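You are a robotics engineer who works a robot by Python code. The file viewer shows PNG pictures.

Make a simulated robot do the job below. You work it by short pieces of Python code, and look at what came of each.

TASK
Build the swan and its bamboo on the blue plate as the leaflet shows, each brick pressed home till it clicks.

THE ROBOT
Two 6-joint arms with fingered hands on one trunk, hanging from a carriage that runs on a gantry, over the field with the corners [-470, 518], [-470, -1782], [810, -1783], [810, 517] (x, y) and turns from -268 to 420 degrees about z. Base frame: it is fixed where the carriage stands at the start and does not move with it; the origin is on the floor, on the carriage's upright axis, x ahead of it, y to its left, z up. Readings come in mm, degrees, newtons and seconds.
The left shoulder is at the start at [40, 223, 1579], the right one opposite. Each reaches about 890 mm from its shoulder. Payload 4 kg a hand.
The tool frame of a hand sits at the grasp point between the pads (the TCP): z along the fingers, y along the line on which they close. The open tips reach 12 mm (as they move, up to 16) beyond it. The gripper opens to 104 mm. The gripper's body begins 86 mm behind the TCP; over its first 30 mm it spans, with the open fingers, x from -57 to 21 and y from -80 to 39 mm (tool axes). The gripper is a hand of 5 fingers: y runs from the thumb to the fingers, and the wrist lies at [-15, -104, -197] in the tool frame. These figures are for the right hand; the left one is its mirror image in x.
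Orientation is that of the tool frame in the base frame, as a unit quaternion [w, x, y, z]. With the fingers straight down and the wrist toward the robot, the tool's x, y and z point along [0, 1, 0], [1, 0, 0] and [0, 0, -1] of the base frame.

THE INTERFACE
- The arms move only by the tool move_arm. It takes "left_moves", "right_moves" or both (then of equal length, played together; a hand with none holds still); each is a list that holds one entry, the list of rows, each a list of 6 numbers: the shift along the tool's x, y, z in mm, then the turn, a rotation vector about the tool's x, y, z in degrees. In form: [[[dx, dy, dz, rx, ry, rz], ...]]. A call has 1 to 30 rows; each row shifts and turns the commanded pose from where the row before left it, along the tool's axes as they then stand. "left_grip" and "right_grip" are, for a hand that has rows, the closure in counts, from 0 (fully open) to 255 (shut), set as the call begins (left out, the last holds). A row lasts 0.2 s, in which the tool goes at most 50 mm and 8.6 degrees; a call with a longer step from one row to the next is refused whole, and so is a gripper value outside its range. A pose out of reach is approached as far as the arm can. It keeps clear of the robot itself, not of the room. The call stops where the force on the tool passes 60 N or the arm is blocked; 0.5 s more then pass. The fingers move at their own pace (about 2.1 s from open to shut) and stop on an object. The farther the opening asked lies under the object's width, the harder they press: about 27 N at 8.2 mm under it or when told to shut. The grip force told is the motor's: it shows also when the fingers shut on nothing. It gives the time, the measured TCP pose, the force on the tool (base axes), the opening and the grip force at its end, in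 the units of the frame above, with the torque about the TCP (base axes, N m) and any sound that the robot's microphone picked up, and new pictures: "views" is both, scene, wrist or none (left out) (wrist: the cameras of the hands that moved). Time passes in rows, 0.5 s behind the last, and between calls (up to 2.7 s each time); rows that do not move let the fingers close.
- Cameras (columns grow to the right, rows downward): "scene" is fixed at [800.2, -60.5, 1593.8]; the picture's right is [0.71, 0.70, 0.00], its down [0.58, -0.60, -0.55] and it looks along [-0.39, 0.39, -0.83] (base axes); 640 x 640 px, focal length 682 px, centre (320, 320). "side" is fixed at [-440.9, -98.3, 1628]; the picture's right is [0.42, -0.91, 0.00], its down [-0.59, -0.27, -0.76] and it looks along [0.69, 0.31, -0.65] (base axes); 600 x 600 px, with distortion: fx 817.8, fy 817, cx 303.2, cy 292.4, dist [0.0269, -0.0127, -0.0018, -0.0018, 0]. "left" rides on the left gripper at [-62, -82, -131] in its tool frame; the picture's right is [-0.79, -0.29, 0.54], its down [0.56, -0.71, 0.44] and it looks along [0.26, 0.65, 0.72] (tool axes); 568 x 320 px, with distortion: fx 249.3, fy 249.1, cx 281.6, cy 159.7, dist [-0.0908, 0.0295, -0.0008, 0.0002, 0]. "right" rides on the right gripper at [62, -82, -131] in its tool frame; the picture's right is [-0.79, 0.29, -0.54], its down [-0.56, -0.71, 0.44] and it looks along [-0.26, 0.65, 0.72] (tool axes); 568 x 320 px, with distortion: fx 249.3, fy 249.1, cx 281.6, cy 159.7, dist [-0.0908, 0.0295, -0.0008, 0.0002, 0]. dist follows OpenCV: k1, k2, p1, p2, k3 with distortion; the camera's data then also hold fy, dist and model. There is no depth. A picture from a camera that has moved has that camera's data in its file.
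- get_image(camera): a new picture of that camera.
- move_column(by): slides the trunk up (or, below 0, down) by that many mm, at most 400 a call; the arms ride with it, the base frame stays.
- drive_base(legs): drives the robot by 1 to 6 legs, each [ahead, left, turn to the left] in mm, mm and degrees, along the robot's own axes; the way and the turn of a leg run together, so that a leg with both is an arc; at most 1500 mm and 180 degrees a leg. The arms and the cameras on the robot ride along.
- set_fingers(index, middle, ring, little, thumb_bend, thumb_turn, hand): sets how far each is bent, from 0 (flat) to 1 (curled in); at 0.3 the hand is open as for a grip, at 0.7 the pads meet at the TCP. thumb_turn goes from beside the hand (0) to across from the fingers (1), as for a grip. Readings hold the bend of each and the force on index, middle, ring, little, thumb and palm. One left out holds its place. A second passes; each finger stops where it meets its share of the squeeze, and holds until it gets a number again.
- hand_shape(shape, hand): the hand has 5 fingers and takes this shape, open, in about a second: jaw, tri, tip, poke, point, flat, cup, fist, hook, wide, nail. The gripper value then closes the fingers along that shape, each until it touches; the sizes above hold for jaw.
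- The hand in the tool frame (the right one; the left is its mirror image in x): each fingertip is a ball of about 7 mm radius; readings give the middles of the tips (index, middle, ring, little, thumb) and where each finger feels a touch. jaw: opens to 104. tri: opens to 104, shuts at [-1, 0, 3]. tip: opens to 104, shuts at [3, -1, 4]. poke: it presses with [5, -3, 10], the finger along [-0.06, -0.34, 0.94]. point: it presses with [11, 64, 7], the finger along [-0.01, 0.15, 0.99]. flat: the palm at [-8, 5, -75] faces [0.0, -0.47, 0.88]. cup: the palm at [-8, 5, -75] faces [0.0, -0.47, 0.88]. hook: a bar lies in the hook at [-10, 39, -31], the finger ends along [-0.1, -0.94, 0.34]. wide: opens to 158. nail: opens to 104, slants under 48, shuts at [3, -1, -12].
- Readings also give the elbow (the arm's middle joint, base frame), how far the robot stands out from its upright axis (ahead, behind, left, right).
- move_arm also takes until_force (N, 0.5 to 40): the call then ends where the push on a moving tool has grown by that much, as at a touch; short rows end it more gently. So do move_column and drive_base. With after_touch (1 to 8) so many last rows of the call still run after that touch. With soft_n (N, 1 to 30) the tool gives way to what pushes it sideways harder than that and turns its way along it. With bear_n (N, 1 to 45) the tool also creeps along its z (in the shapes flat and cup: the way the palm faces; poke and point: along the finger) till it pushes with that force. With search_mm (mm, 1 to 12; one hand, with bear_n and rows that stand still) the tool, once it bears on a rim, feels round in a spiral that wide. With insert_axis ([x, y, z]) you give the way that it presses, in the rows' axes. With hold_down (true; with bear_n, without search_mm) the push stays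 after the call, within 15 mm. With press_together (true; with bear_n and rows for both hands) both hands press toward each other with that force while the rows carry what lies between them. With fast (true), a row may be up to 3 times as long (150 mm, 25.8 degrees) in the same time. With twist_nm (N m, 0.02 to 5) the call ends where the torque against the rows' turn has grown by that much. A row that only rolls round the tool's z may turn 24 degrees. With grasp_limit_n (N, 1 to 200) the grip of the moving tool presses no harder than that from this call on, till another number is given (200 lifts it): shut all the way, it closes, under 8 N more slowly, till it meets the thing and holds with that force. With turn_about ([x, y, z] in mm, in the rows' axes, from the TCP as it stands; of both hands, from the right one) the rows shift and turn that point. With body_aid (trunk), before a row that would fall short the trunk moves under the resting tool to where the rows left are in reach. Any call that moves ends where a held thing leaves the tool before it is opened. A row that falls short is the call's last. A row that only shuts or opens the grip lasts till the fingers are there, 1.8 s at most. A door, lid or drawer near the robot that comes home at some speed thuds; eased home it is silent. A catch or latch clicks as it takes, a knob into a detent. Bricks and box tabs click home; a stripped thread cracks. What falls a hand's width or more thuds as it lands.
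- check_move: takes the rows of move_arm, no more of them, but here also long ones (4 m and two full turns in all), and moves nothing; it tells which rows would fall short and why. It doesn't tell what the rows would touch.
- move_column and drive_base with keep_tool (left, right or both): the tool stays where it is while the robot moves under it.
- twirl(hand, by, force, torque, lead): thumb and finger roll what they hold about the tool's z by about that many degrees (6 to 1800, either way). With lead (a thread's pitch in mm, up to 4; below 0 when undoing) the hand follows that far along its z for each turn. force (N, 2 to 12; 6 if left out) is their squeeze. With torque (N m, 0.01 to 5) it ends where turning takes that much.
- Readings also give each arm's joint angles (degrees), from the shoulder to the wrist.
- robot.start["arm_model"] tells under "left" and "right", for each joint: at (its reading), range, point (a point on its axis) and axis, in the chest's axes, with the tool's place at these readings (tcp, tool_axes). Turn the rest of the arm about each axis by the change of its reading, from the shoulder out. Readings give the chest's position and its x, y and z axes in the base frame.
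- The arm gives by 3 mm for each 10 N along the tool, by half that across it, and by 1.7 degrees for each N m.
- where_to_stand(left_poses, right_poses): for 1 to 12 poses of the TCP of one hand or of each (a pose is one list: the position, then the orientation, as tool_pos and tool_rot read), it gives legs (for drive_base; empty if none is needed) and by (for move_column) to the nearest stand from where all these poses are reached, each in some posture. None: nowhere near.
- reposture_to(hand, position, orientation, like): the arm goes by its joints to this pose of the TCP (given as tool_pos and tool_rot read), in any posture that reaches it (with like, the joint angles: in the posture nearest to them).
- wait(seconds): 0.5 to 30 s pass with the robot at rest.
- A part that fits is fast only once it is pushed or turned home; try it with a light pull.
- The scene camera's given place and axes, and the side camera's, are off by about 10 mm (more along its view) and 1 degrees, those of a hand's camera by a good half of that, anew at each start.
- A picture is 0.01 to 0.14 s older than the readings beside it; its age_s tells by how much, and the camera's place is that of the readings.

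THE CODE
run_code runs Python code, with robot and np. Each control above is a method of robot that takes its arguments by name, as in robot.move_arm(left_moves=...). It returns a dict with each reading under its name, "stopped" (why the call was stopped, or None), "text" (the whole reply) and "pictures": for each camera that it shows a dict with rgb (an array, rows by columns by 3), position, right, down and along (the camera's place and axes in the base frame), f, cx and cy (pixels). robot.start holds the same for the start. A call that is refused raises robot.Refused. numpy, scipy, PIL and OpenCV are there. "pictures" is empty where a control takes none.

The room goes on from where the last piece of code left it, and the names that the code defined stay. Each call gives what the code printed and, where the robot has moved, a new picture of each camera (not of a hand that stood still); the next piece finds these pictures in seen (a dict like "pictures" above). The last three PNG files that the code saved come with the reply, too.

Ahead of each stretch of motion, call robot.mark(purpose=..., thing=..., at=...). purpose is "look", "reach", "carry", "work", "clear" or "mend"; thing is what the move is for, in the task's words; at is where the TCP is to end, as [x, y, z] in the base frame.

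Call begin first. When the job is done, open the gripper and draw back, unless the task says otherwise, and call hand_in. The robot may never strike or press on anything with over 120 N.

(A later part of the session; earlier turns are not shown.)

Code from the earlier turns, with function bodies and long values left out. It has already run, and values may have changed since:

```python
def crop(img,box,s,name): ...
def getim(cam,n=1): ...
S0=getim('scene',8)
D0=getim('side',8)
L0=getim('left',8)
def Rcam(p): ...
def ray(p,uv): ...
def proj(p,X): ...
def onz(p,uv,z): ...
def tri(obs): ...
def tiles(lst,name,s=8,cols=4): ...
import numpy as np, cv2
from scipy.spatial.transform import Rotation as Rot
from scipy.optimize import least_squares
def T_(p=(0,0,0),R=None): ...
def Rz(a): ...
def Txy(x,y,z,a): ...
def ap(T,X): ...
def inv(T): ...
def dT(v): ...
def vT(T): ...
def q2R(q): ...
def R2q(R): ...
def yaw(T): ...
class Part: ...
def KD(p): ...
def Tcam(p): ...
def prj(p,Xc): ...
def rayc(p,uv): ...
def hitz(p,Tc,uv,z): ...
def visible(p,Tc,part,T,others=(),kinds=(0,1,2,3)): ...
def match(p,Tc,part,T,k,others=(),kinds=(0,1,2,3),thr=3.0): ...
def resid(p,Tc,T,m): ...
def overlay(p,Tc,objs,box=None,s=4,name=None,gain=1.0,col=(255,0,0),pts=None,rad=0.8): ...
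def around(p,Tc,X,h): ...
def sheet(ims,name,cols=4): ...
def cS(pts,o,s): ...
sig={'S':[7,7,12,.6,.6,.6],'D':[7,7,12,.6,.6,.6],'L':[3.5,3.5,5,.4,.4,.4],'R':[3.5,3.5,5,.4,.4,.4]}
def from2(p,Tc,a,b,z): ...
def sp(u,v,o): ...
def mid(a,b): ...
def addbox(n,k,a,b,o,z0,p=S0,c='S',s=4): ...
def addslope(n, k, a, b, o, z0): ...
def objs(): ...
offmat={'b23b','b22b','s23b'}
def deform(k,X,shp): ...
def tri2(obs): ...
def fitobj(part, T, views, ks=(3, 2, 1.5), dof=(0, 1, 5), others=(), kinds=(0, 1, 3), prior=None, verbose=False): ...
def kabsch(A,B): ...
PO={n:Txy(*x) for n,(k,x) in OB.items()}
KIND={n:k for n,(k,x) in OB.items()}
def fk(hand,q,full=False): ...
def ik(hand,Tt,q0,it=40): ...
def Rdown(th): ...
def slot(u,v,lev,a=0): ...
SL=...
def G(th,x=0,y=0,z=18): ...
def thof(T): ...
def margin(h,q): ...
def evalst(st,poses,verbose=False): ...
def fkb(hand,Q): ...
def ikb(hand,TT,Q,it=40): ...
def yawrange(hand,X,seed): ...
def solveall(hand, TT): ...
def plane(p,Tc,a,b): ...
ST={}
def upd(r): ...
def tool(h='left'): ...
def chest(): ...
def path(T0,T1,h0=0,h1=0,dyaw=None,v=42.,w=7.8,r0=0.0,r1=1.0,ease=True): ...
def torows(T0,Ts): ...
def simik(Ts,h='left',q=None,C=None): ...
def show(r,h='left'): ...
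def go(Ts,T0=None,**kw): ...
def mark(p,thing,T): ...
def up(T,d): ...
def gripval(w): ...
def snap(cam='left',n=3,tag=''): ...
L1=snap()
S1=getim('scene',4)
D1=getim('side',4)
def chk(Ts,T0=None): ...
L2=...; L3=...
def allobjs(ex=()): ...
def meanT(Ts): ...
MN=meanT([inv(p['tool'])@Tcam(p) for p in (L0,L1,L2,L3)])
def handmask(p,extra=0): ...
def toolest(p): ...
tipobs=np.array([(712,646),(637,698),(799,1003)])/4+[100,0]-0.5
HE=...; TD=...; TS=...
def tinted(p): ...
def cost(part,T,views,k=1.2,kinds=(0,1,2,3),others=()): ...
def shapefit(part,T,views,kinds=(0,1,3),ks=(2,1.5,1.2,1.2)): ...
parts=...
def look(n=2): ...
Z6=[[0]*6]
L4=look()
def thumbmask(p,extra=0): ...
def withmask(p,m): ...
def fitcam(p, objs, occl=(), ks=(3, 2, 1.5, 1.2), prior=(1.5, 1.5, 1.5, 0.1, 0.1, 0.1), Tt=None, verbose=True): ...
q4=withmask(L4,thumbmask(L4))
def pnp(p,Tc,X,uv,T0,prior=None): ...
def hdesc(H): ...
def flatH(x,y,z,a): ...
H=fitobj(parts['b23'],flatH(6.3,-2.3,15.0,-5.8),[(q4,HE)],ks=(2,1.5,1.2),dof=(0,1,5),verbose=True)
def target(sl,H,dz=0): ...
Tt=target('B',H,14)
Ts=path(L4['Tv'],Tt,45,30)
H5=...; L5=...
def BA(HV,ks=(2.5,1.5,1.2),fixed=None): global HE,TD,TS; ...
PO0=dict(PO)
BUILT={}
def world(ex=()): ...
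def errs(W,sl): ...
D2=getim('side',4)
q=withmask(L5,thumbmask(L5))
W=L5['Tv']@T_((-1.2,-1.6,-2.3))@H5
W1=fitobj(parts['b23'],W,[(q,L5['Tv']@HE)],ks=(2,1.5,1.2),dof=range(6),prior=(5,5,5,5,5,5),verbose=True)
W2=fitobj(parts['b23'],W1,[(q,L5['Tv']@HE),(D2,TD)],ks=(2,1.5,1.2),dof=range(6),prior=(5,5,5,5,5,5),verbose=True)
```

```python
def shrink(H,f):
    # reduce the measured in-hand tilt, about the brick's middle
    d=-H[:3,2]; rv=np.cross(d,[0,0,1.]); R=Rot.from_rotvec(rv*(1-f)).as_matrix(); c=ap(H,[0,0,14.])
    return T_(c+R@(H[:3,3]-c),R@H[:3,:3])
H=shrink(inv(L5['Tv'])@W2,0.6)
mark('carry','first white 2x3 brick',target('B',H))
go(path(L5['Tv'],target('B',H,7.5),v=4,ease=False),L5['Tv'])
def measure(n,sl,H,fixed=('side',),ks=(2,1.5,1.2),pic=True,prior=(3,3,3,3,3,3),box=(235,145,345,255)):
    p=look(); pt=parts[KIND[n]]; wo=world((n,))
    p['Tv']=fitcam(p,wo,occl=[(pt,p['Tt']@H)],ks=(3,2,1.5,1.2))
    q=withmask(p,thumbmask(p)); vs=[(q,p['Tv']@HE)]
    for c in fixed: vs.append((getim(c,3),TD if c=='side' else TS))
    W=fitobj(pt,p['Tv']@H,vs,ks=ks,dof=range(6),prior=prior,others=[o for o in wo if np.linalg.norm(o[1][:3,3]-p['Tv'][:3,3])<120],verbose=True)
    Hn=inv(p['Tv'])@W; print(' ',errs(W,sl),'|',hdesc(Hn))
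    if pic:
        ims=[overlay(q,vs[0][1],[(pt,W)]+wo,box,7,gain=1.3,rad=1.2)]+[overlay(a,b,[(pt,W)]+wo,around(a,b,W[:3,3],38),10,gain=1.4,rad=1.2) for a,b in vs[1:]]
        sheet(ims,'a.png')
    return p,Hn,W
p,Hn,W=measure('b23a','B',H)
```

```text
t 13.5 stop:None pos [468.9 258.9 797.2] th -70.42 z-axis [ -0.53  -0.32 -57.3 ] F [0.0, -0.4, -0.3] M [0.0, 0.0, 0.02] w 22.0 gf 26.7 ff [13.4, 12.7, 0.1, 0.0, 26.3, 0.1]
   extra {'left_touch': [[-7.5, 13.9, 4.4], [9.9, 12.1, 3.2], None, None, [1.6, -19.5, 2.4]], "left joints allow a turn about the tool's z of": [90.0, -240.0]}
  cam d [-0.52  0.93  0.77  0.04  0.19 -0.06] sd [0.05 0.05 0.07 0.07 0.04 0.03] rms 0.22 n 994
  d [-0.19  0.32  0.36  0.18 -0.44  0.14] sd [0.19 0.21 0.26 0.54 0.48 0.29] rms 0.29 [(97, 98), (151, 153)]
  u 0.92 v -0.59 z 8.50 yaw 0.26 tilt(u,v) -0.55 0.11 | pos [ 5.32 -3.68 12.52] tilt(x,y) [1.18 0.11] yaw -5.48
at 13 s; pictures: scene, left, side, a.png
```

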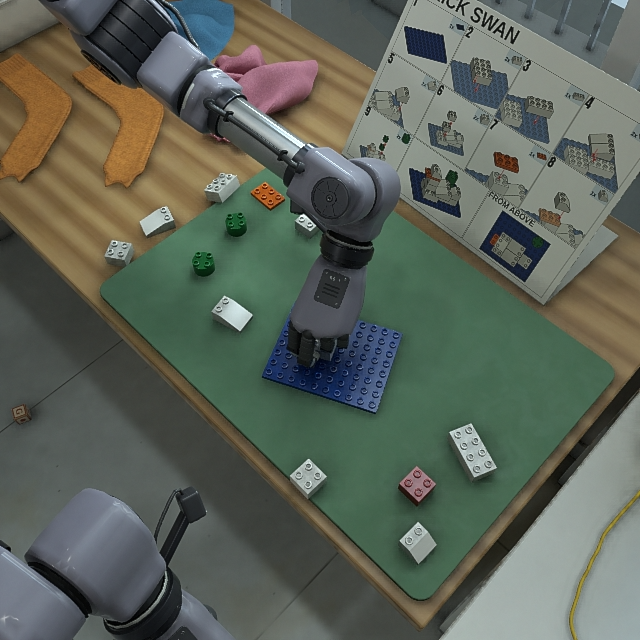

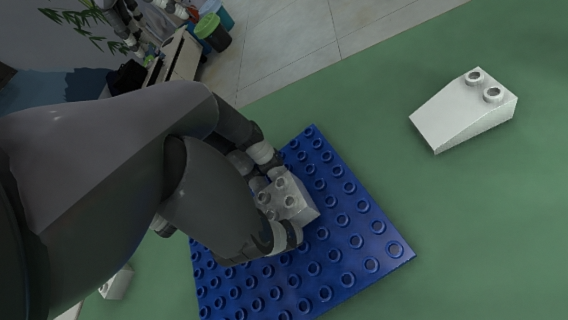

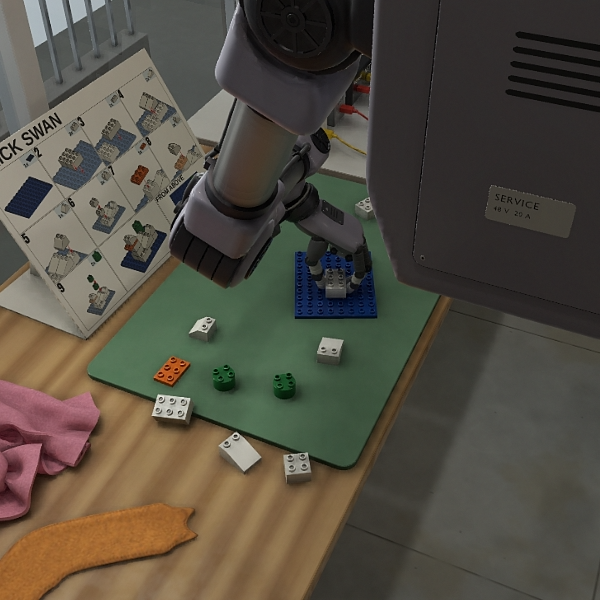

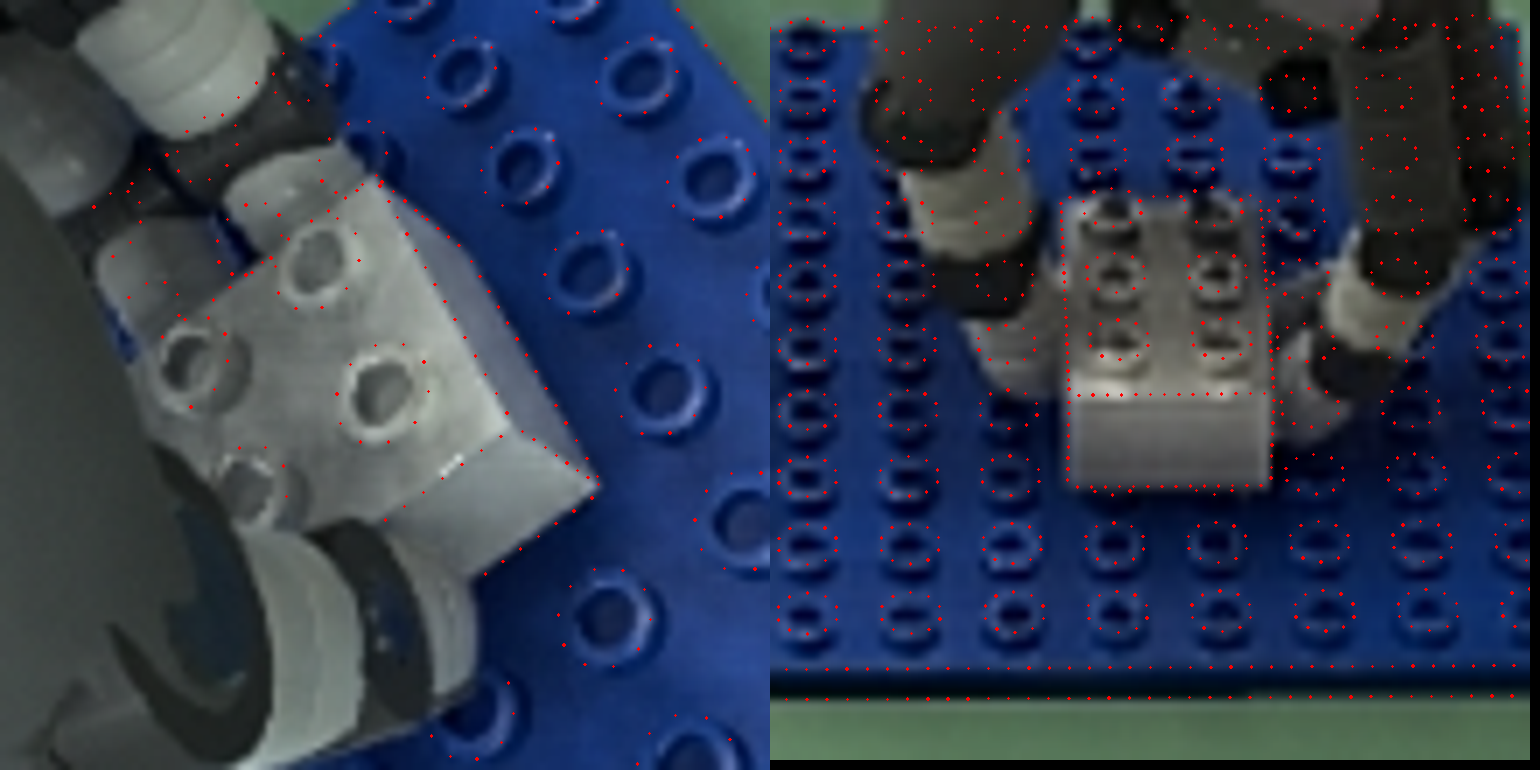

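```python
H=shrink(meanT([Hn,inv(L5['Tv'])@W2]),0.6)
mark('work','first white 2x3 brick',target('B',H))
Ts=[target('B',H,z) for z in (7,5.5,4.5,3.5,2.5,1.5,0.5,-0.5,-1.5)]
r=go(Ts,p['Tv'],until_force=5)
p,Hn,W=measure('b23a','B',H)
```

```text
t 15.4 stop:stopped in row 7 (left hand): the force on the tool changed by as much as was asked; the commanded pose now lies on the row's line, as far along as the tool got pos [467.1 260.1 793.5] th -70.42 z-axis [ -0.55  -0.21 -57.3 ] F [-1.4, -0.1, 0.2] M [0.02, 0.04, 0.01] w 21.5 gf 26.8 ff [13.7, 13.1, 0.0, 0.0, 26.3, 0.0]
   extra {'left_touch': [[-7.1, 13.8, 4.5], [9.9, 11.2, 3.0], None, None, [0.7, -18.6, 3.0]], "left joints allow a turn about the tool's z of": [90.0, -240.0], 'stopped in row 7 (left hand)': "the force on the tool changed by as much as was asked; the commanded pose now lies on the row's line, as far along as the tool got"}
  cam d [ 0.4   0.04  0.16  0.05  0.2  -0.1 ] sd [0.05 0.05 0.07 0.08 0.05 0.03] rms 0.22 n 965
  d [ 0.28 -0.39 -0.46 -0.18 -0.47  0.13] sd [0.19 0.21 0.26 0.56 0.48 0.29] rms 0.27 [(96, 99), (150, 153)]
  u 0.11 v -0.29 z 3.30 yaw 0.27 tilt(u,v) -0.32 0.28 | pos [ 5.44 -3.04 13.15] tilt(x,y) [1.09 0.43] yaw -5.54
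at 15 s; pictures: scene, left, side, a.png
```

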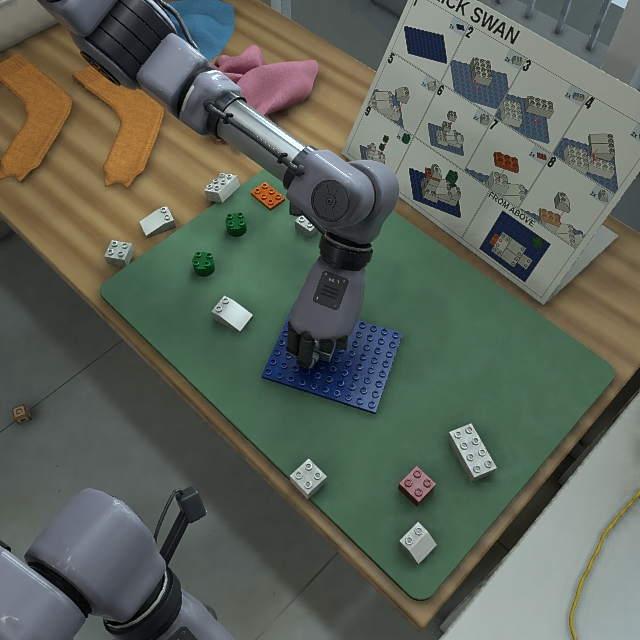

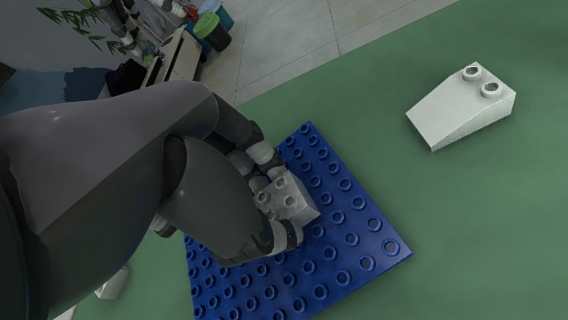

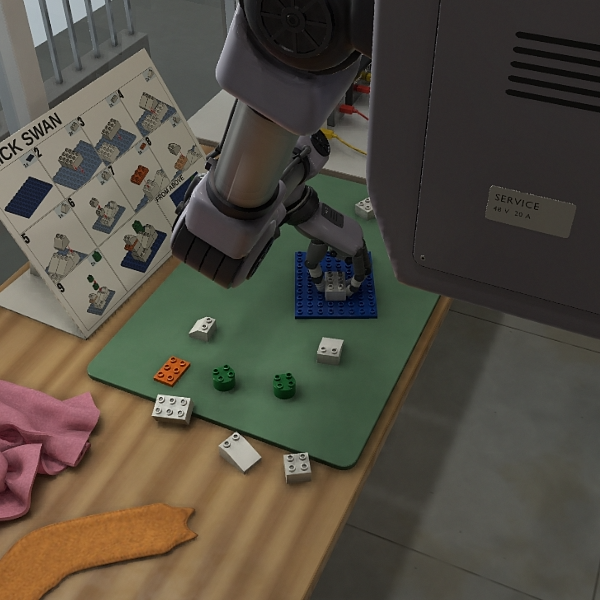

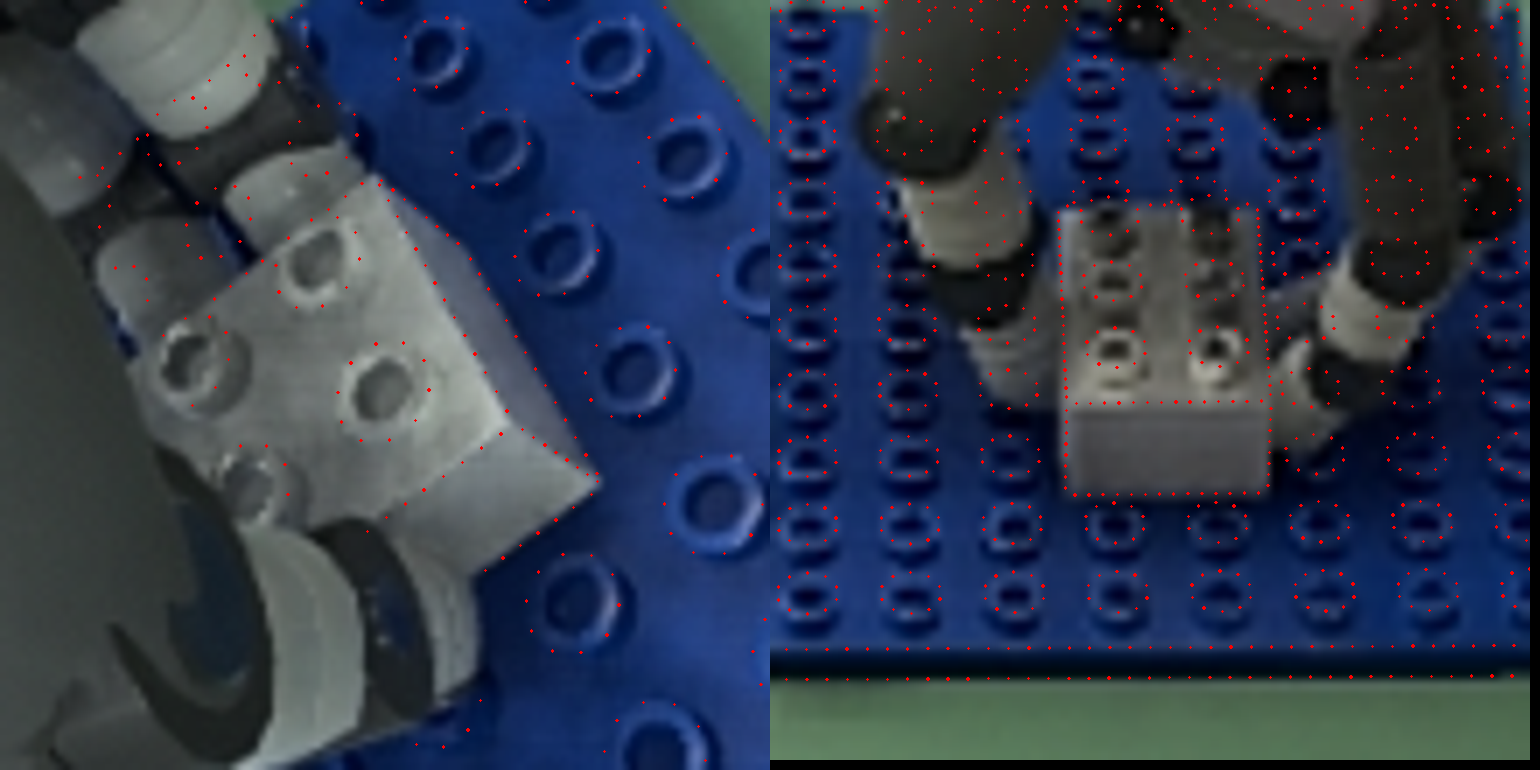

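```python
r=upd(robot.move_arm(left_moves=[Z6*6],bear_n=22)); show(r)
p,Hn,W=measure('b23a','B',H)
```

```text
t 16.9 stop:None pos [467.  260.  791.8] th -70.55 z-axis [ -0.41  -0.3  -57.3 ] F [-5.1, -2.8, 19.8] M [-0.04, 0.1, -0.09] w 22.2 gf 26.6 ff [20.6, 13.6, 0.1, 0.0, 31.4, 0.1]
   extra {'left_mean force': [-5.38, -3.39, 19.07], 'left_touch': [[-7.8, 15.2, 6.1], [9.8, 12.1, 2.6], None, None, [0.4, -18.6, 3.4]], 'right_mean force': [-0.16, 0.03, -0.2], "left joints allow a turn about the tool's z of": [90.0, -240.0]}
  cam d [0.59 0.9  0.79 0.04 0.23 0.01] sd [0.04 0.05 0.07 0.07 0.04 0.02] rms 0.22 n 977
  d [-0.41 -0.4   0.5   0.07 -0.17  0.35] sd [0.19 0.21 0.26 0.56 0.5  0.29] rms 0.28 [(97, 99), (147, 153)]
  u 0.08 v -0.12 z 3.20 yaw 0.29 tilt(u,v) -0.07 0.10 | pos [ 4.77 -3.26 12.2 ] tilt(x,y) [0.89 0.09] yaw -5.77
at 17 s; pictures: scene, side, a.png
```

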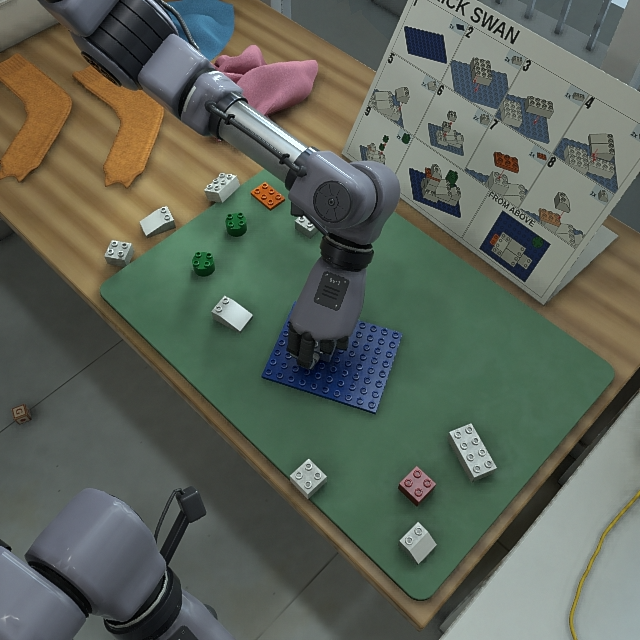

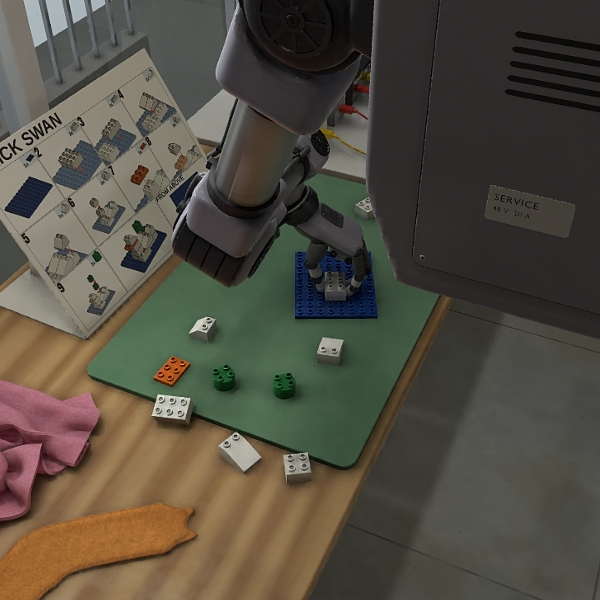

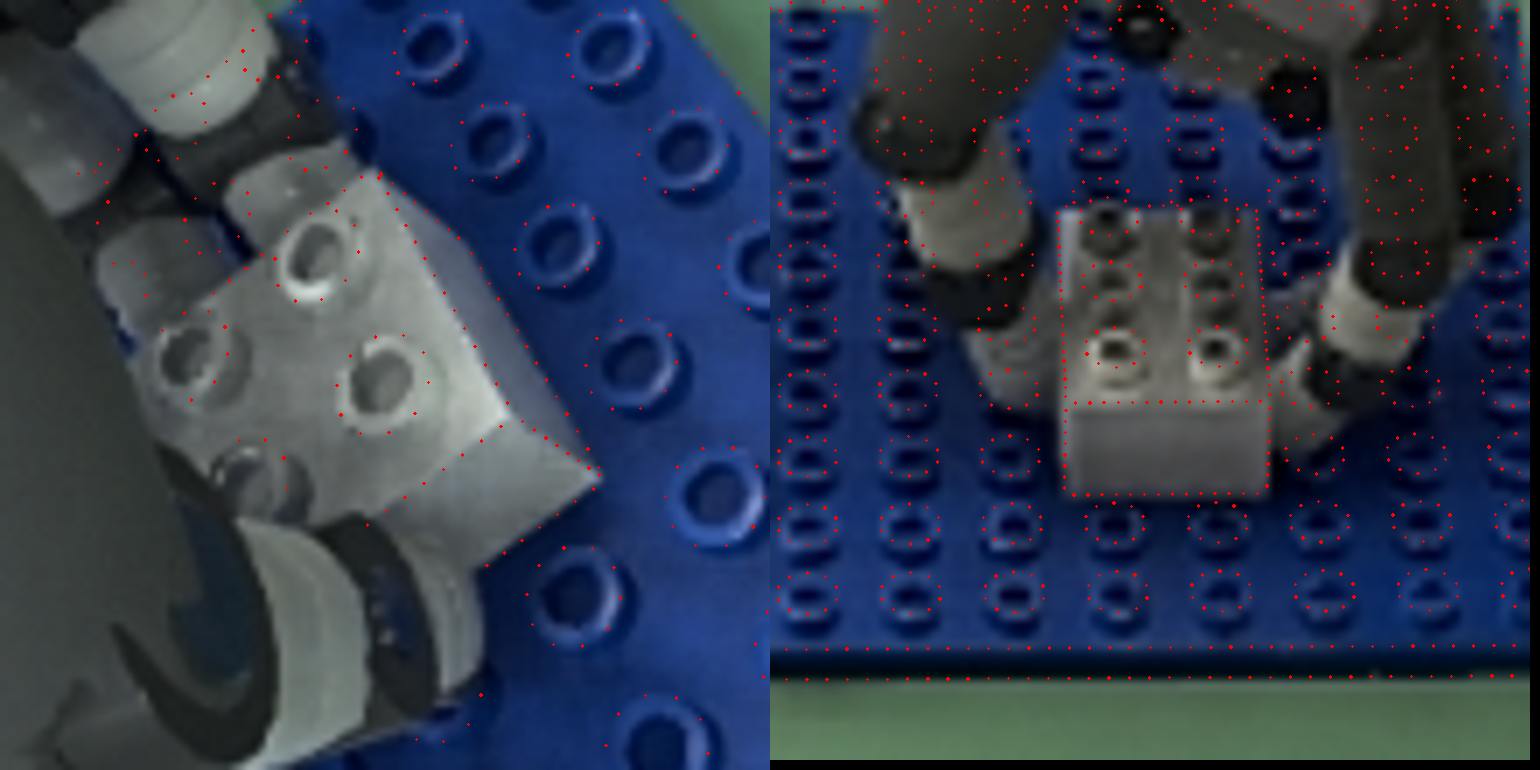

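```python
Wb=PO['plate']@SL['B']
Tp=up(Wb@G(-90,z=23.7+11),3.2+6)
mark('work','first white 2x3 brick',Wb@G(-90,z=23.7+11))
T0=p['Tv']
go([up(T0,3),up(T0,7),up(T0,16),up(T0,28)],T0,left_grip=gripval(44))
p=look(); p['Tv']=fitcam(p,world(('b23a',)),occl=[(parts['b23'],up(Wb,3))]); print(p['Tv'][:3,3],T0[:3,3],Tp[:3,3])
q=withmask(p,thumbmask(p)); D2=getim('side',3)
W=fitobj(parts['b23'],up(Wb,3),[(q,p['Tv']@HE),(D2,TD)],dof=range(6),prior=(3,3,3,3,3,3),verbose=True); print(errs(W,'B'))
sheet([overlay(q,p['Tv']@HE,[(parts['b23'],W)]+world(('b23a',)),(250,160,360,270),7,gain=1.3,rad=1.2),overlay(D2,TD,[(parts['b23'],W)]+world(('b23a',)),around(D2,TD,W[:3,3],38),10,gain=1.4,rad=1.2)],'a.png')
```

```text
t 18.2 stop:None pos [468.1 261.2 812.6] th -70.30 z-axis [ -0.45  -0.08 -57.3 ] F [0.8, 0.1, -0.1] M [0.01, 0.0, -0.01] w 44.1 gf 0.1 ff [0.0, 0.0, 0.0, 0.0, 0.0, 0.0]
   extra {"left joints allow a turn about the tool's z of": [90.0, -240.0]}
  cam d [ 1.22  1.52  1.62  0.02  0.51 -0.22] sd [0.06 0.06 0.09 0.07 0.04 0.02] rms 0.36 n 1064
[470.11 262.23 813.81] [468.06 260.7  792.32] [471.2  265.36 820.75]
  d [ 0.29 -0.54 -0.04 -0.65 -0.1   0.23] sd [0.19 0.21 0.28 0.58 0.48 0.29] rms 0.37 [(124, 127), (153, 153)]
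u 0.04 v -0.61 z 2.96 yaw 0.22 tilt(u,v) 0.17 0.63
at 18 s; pictures: scene, left, side, a.png
```

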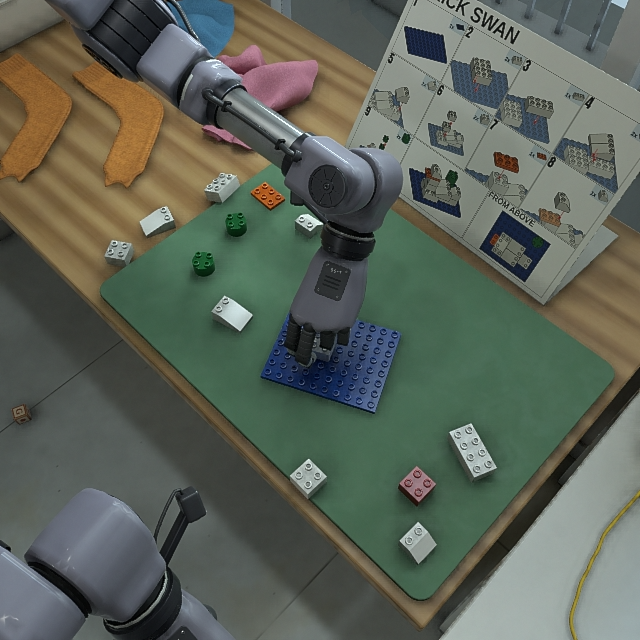

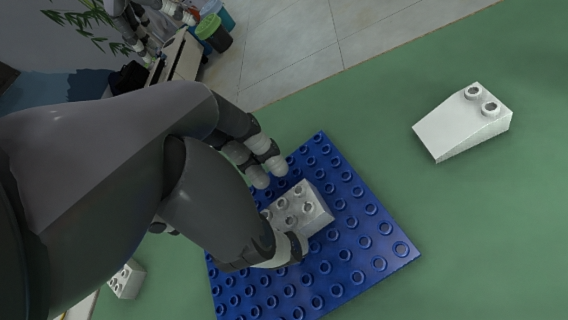

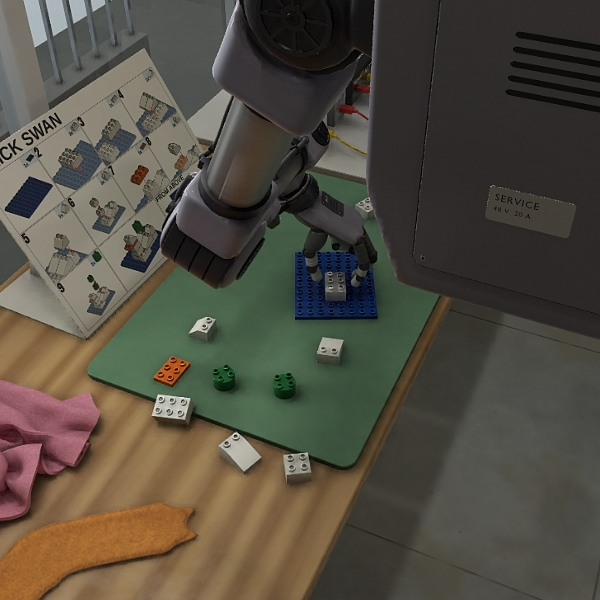

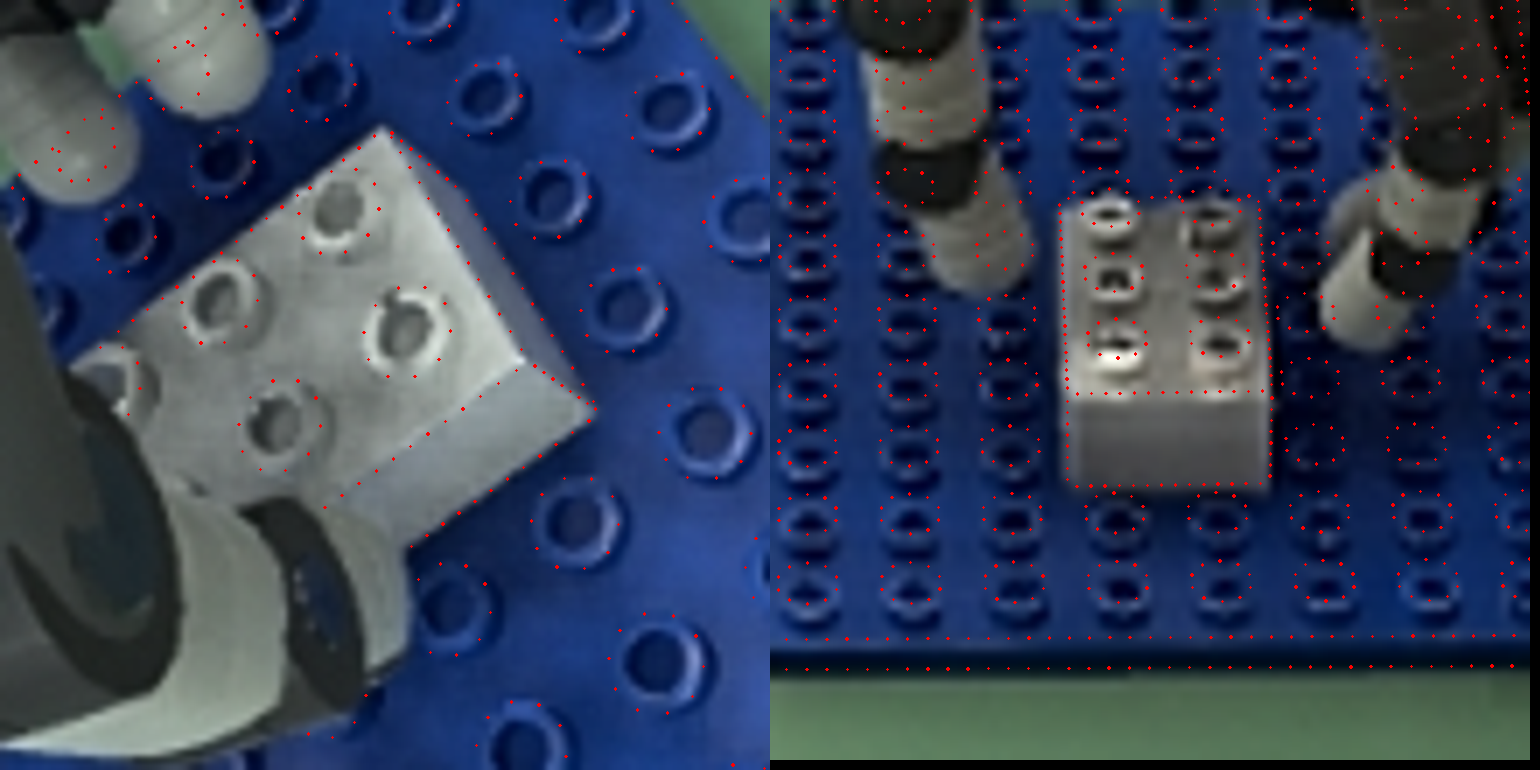

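```python
def bluemask(p):
    im=p['rgb'].astype(float); b=((im[...,2]>1.2*im[...,0]+8)&(im[...,2]>im[...,1]+8)).astype(np.float32)
    m=(cv2.blur(b,(5,5))<0.3).astype(np.uint8)
    return m if p.get('mask') is None else (m|p['mask'])
def track(p,ex=(),occl=(),fixed=(),ks=(3,2,1.5,1.2),verbose=True):
    # joint fit: tool pose (hand picture p) and the plate with what is built on it
    x=np.zeros(9); P0=PO['plate'].copy(); Tt=p['Tt']
    def mk(x): return T_(Tt[:3,3]+x[:3],Rot.from_rotvec(np.radians(x[3:6])).as_matrix()@Tt[:3,:3]),T_(P0[:3,3]+[x[6],x[7],0],Rz(x[8])@P0[:3,:3])
    vs=[(p,None)]+list(fixed)
    for a,_ in vs:
        if 'bm' not in a: a['bm']=bluemask(a)
    for k in ks:
        Tv,Pp=mk(x); Ms=[]
        bl=[(parts[KIND[n]],Pp@SL[s_],s_) for s_,n in BUILT.items()]
        for a,Tc0 in vs:
            Tc=Tv@HE if Tc0 is None else Tc0; oc=[(o,Tv@T) for o,T in occl]; m0=a.get('mask')
            a['mask']=a['bm']; m=match(a,Tc,parts['plate'],Pp,k,oc+[b[:2] for b in bl],(0,3)); a['mask']=m0
            if m is not None and len(m['X']): Ms.append((a,Tc0,np.eye(4),None,m))
            if Tc0 is None:
                for o,T,s_ in bl:
                    m=match(a,Tc,o,T,min(k,2),oc+[b[:2] for b in bl if b[2]!=s_],(0,3))
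                    if m is not None and len(m['X']): Ms.append((a,Tc0,SL[s_],None,m))
                for n in PO:
                    if n=='plate' or n in ex or n in BUILT.values(): continue
                    m=match(a,Tc,parts[KIND[n]],PO[n],k,oc+[b[:2] for b in bl],(0,3))
                    if m is not None and len(m['X']): m['w']=m['w']*0.4; Ms.append((a,Tc0,None,PO[n],m))
        def f(x):
            Tv,Pp=mk(x); return np.concatenate([resid(a,Tv@HE if Tc0 is None else Tc0,Pp@S_ if S_ is not None else Tw,m)*0.5 for a,Tc0,S_,Tw,m in Ms]+[x/np.array([.7,.7,.7,.08,.08,.08,5,5,3])*0.5])
        s=least_squares(f,x,loss='soft_l1',f_scale=0.2); x=s.x
    p['Tv'],PO['plate']=mk(x)
    if verbose: print('  track tool',x[:6],'plate',x[6:],'rms %.2f n %d'%(np.std(s.fun)*2,len(s.fun)),PO['plate'][:2,3],'%.2f'%yaw(PO['plate']))
def fixedviews(cs=('side','scene')): return [(getim(c,2),TD if c=='side' else TS) for c in cs]
track(p,ex=('b23a',),occl=[(parts['b23'],inv(p['Tt'])@up(Wb,3))],fixed=fixedviews())
Wb=PO['plate']@SL['B']
Tp=up(Wb@G(-90,z=23.7+11),3.0+4)
mark('work','first white 2x3 brick',Wb@G(-90,z=23.7+11))
Ts=path(p['Tv'],Tp,v=2.0,w=2,ease=False); print(len(Ts))
go(Ts,p['Tv'],left_grip=250,grasp_limit_n=200); print(ST['left_fingertips'])
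```

```text
track tool [-0.28  0.21  0.48  0.02 -0.    0.02] plate [-1.67 -1.08  0.2 ] rms 0.21 n 2029 [491.33 274.33] 24.95
4
t 20.3 stop:None pos [468.4 265.1 819.4] th -65.18 z-axis [ -0.16   0.2  -57.3 ] F [-0.1, -0.5, 0.2] M [0.0, 0.01, -0.01] w 4.4 gf 0.0 ff [0.0, 0.0, 0.0, 0.1, 0.1, 0.1]
   extra {"left joints allow a turn about the tool's z of": [100.0, -240.0]}
[[-5.6, 7.3, 2.5], [10.3, 7.5, 3.5], [25.8, -8.6, -55.8], [41.6, -9.6, -62.2], [-0.2, -8.5, 1.9]]
at 20 s; pictures: scene, left, side
```

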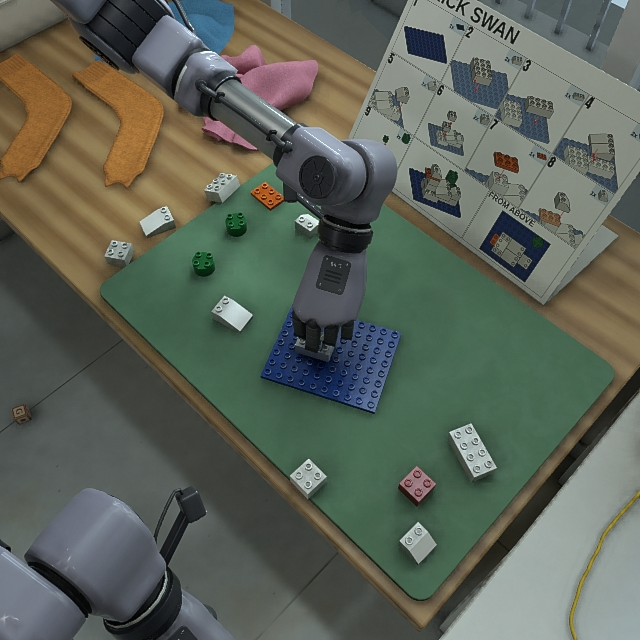

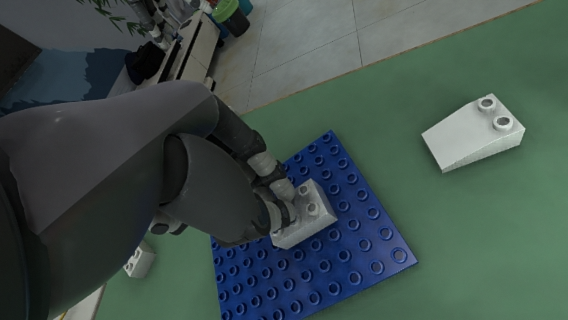

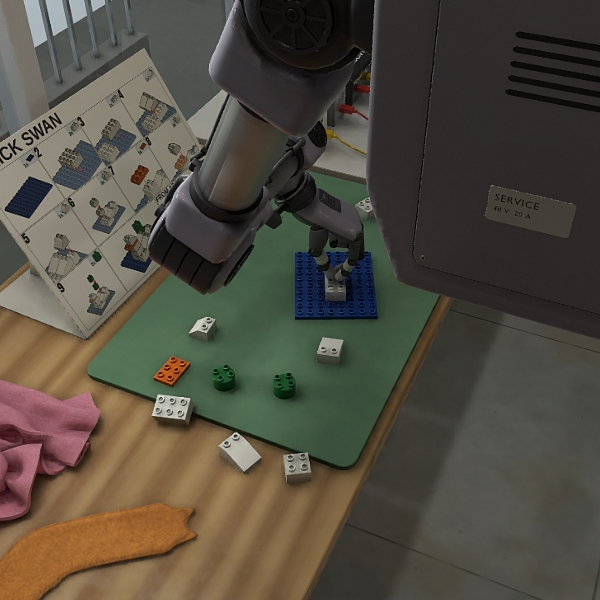

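```python
r=upd(robot.move_arm(left_moves=[[[0,0,2,0,0,0]]*2+Z6*6],bear_n=35)); show(r); print(ST['left_fingertips'])
def checkbrick(n,sl,dz=1.5,fixed=('side',)):
    p=look(); Wb=up(PO['plate']@SL[sl],dz); pt=parts[KIND[n]]; fv=fixedviews()
    was=BUILT.pop(sl,None)
    track(p,ex=(n,),occl=[(pt,inv(p['Tt'])@Wb)],fixed=fv)
    wo=world((n,)); vs=[(p,p['Tv']@HE)]+[v for v,c in zip(fv,('side','scene')) if c in fixed]
    W=fitobj(pt,up(PO['plate']@SL[sl],dz),vs,ks=(2.5,1.5,1.2),dof=range(6),prior=(3,3,3,3,3,3),others=[o for o in wo if np.linalg.norm(o[1][:3,3]-Wb[:3,3])<120],verbose=True); print(' ',errs(W,sl))
    sheet([overlay(a,b,[(pt,W)]+wo,around(a,b,W[:3,3]+[0,0,10],55 if a is p else 38),7 if a is p else 10,gain=1.3,rad=1.2) for a,b in vs],'a.png')
    if was: BUILT[sl]=was
    return p,W
p,W=checkbrick('b23a','B')
```

```text
t 22.4 stop:None pos [470.9 264.1 811.5] th -65.51 z-axis [ -0.01  -0.47 -57.3 ] F [-8.8, -2.3, 36.4] M [-0.25, 0.07, -0.03] w 0.6 gf 0.1 ff [27.4, 8.0, 0.0, 0.0, 5.8, 0.0]
   extra {'left_mean force': [-8.09, -3.4, 33.0], 'left_touch': [[-5.0, 7.4, 10.7], [13.3, 5.3, 10.2], None, None, [0.4, -12.8, 11.9]], 'right_mean force': [0.14, -0.2, 0.11], "left joints allow a turn about the tool's z of": [100.0, -240.0], 'heard': 'click'}
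[[-5.7, 6.2, 2.6], [10.3, 7.5, 3.5], [25.8, -7.7, -55.6], [41.6, -9.6, -62.2], [0.3, -10.5, 4.4]]
  track tool [ 0.24 -0.08 -0.47  0.02  0.01 -0.01] plate [ 0.12  0.03 -0.01] rms 0.21 n 2166 [491.45 274.36] 24.94
  d [ 0.01  0.11 -0.45  0.23 -0.82 -0.24] sd [0.19 0.18 0.31 0.51 0.49 0.28] rms 0.32 [(113, 115), (128, 148)]
  u 0.06 v 0.09 z 1.05 yaw -0.24 tilt(u,v) -0.84 0.14
at 22 s; pictures: scene, left, side, a.png
```

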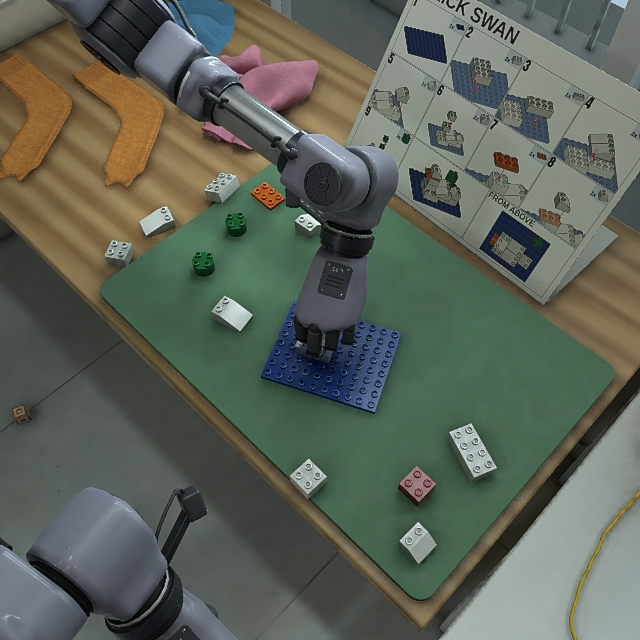

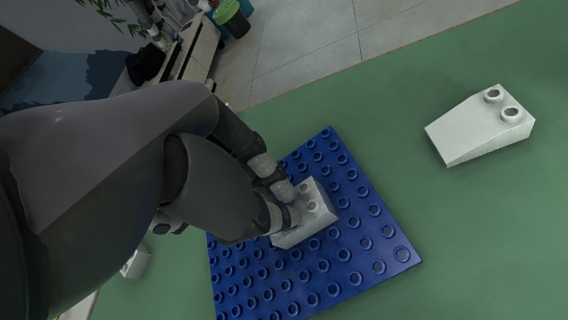

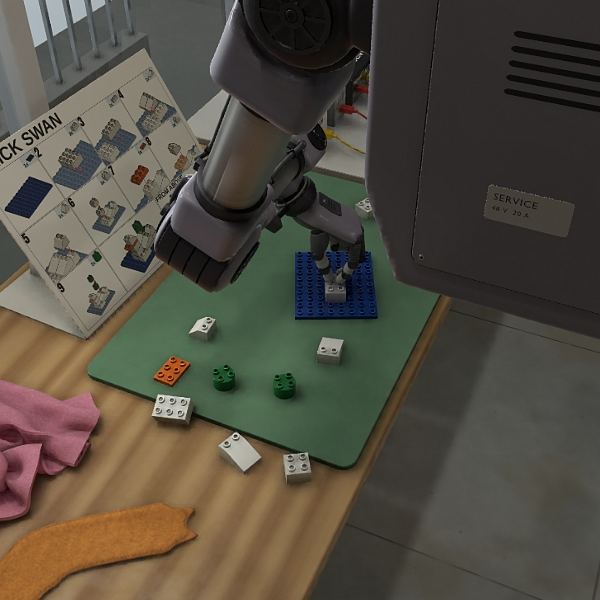

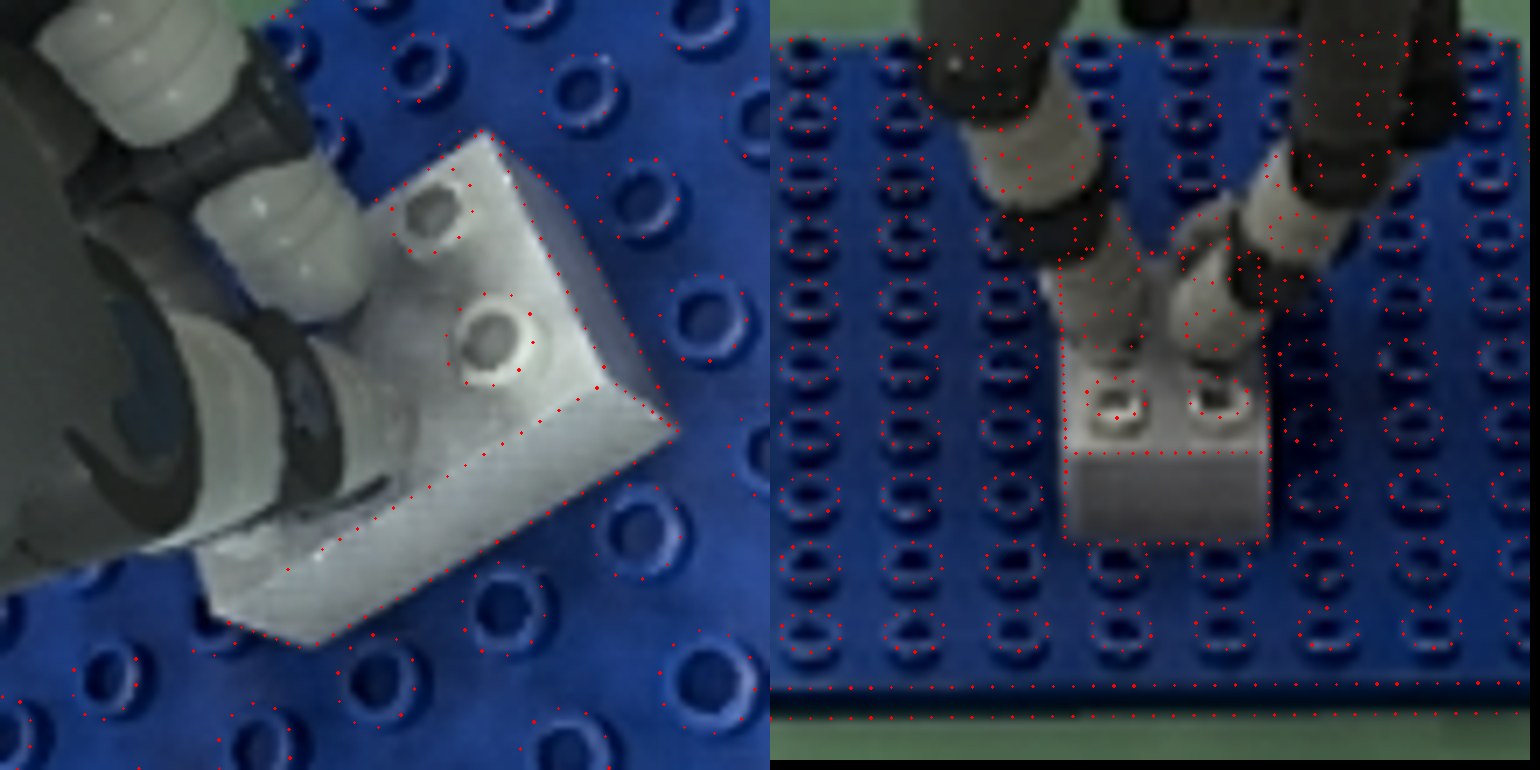

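```python
T0=p['Tv']; mark('clear','first white 2x3 brick',up(T0,35))
go([up(T0,6),up(T0,14),up(T0,30),up(T0,45)],T0)
p,W=checkbrick('b23a','B',dz=0.3,fixed=('side','scene'))
```

```text
t 23.7 stop:None pos [469.2 265.7 841.2] th -65.18 z-axis [ -0.25   0.06 -57.3 ] F [0.2, -0.2, 0.0] M [0.01, -0.01, 0.01] w 3.6 gf 0.0 ff [0.0, 0.0, 0.0, 0.0, 0.0, 0.1]
   extra {"left joints allow a turn about the tool's z of": [70.0, -230.0]}
  track tool [-0.48 -0.54  0.18  0.01  0.01  0.02] plate [0.04 0.04 0.01] rms 0.20 n 2353 [491.49 274.4 ] 24.95
  d [ 0.05 -0.14 -0.27 -0.6  -0.08 -0.12] sd [0.16 0.14 0.15 0.4  0.4  0.22] rms 0.28 [(163, 166), (147, 147), (162, 192)]
  u -0.01 v -0.14 z 0.03 yaw -0.12 tilt(u,v) 0.18 0.58
at 24 s; pictures: scene, left, side
```

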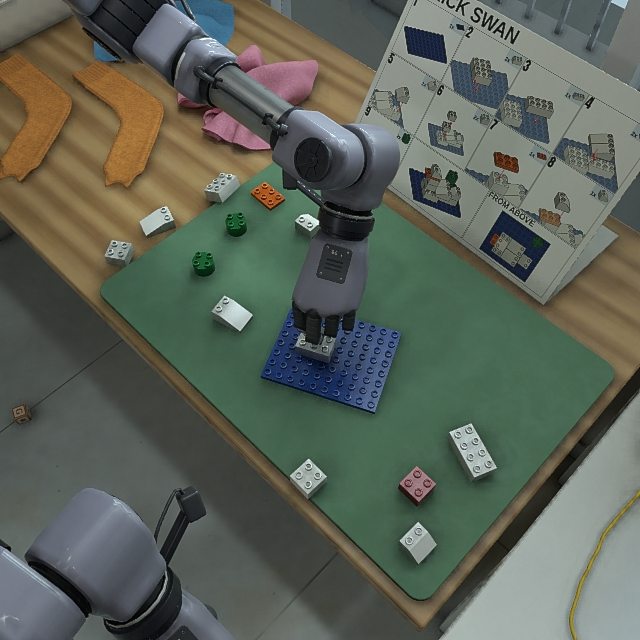

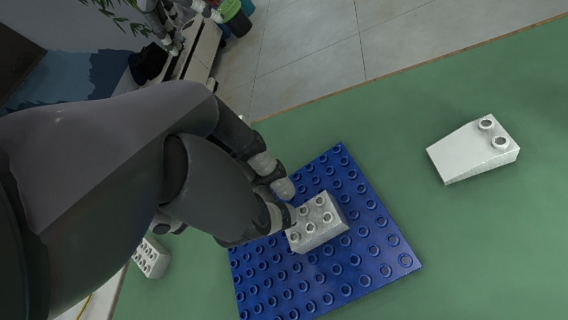

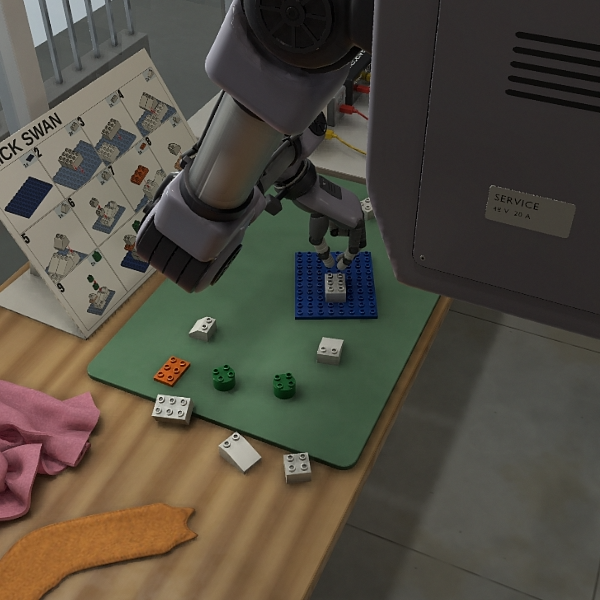

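```python
BUILT['B']='b23a'
print('b23a before grip in tool frame',hdesc(inv(toolest(L4)@dT(L4['dv']))@PO0['b23a']))
print('cloth',hitz(S1,TS,[(275,149),(250,148),(232,146),(205,135)],765))
PO['b23b']=fitobj(parts['b23'],PO['b23b'],[(S1,TS),(D1,TD)],ks=(1.5,1.2),dof=range(6),verbose=True); print(PO['b23b'][:3,3],PO['b23b'][:3,2])
def back(T,d): return T@T_((0,0,-d))
Tg=PO['b23b']@G(0,y=0,z=17.5)@T_((1.0,0,0))
Ts=path(p['Tv'],back(Tg,38),10,40,dyaw=thof(Tg)-thof(p['Tv']),r0=0,r1=0.95)
print(thof(Tg),min(T[2,3] for T in Ts)); ok=chk(Ts,p['Tv'])
```

```text
b23a before grip in tool frame pos [-0.96 -0.3  12.82] tilt(x,y) [ 0.02 -0.03] yaw -0.14
cloth [[143.07 499.53 765.  ]
 [111.09 471.43 765.  ]
 [ 85.73 453.22 765.  ]
 [ 32.64 438.5  765.  ]]
  d [-0.08  0.    0.07  0.07  0.19  0.08] sd [0.23 0.18 0.15 0.42 0.6  0.35] rms 0.23 [(170, 171), (189, 192)]
[157.32 371.64 767.37] [-0.33  0.    0.94]
101.88589948836862 819.4325372199559
  rows 23 every row is in reach
  ik: end [-57.  19. 104. -34. -53. 149.] err 0.0 step 13 margin 8 q6min 32
at 24 s; pictures: scene, side
```

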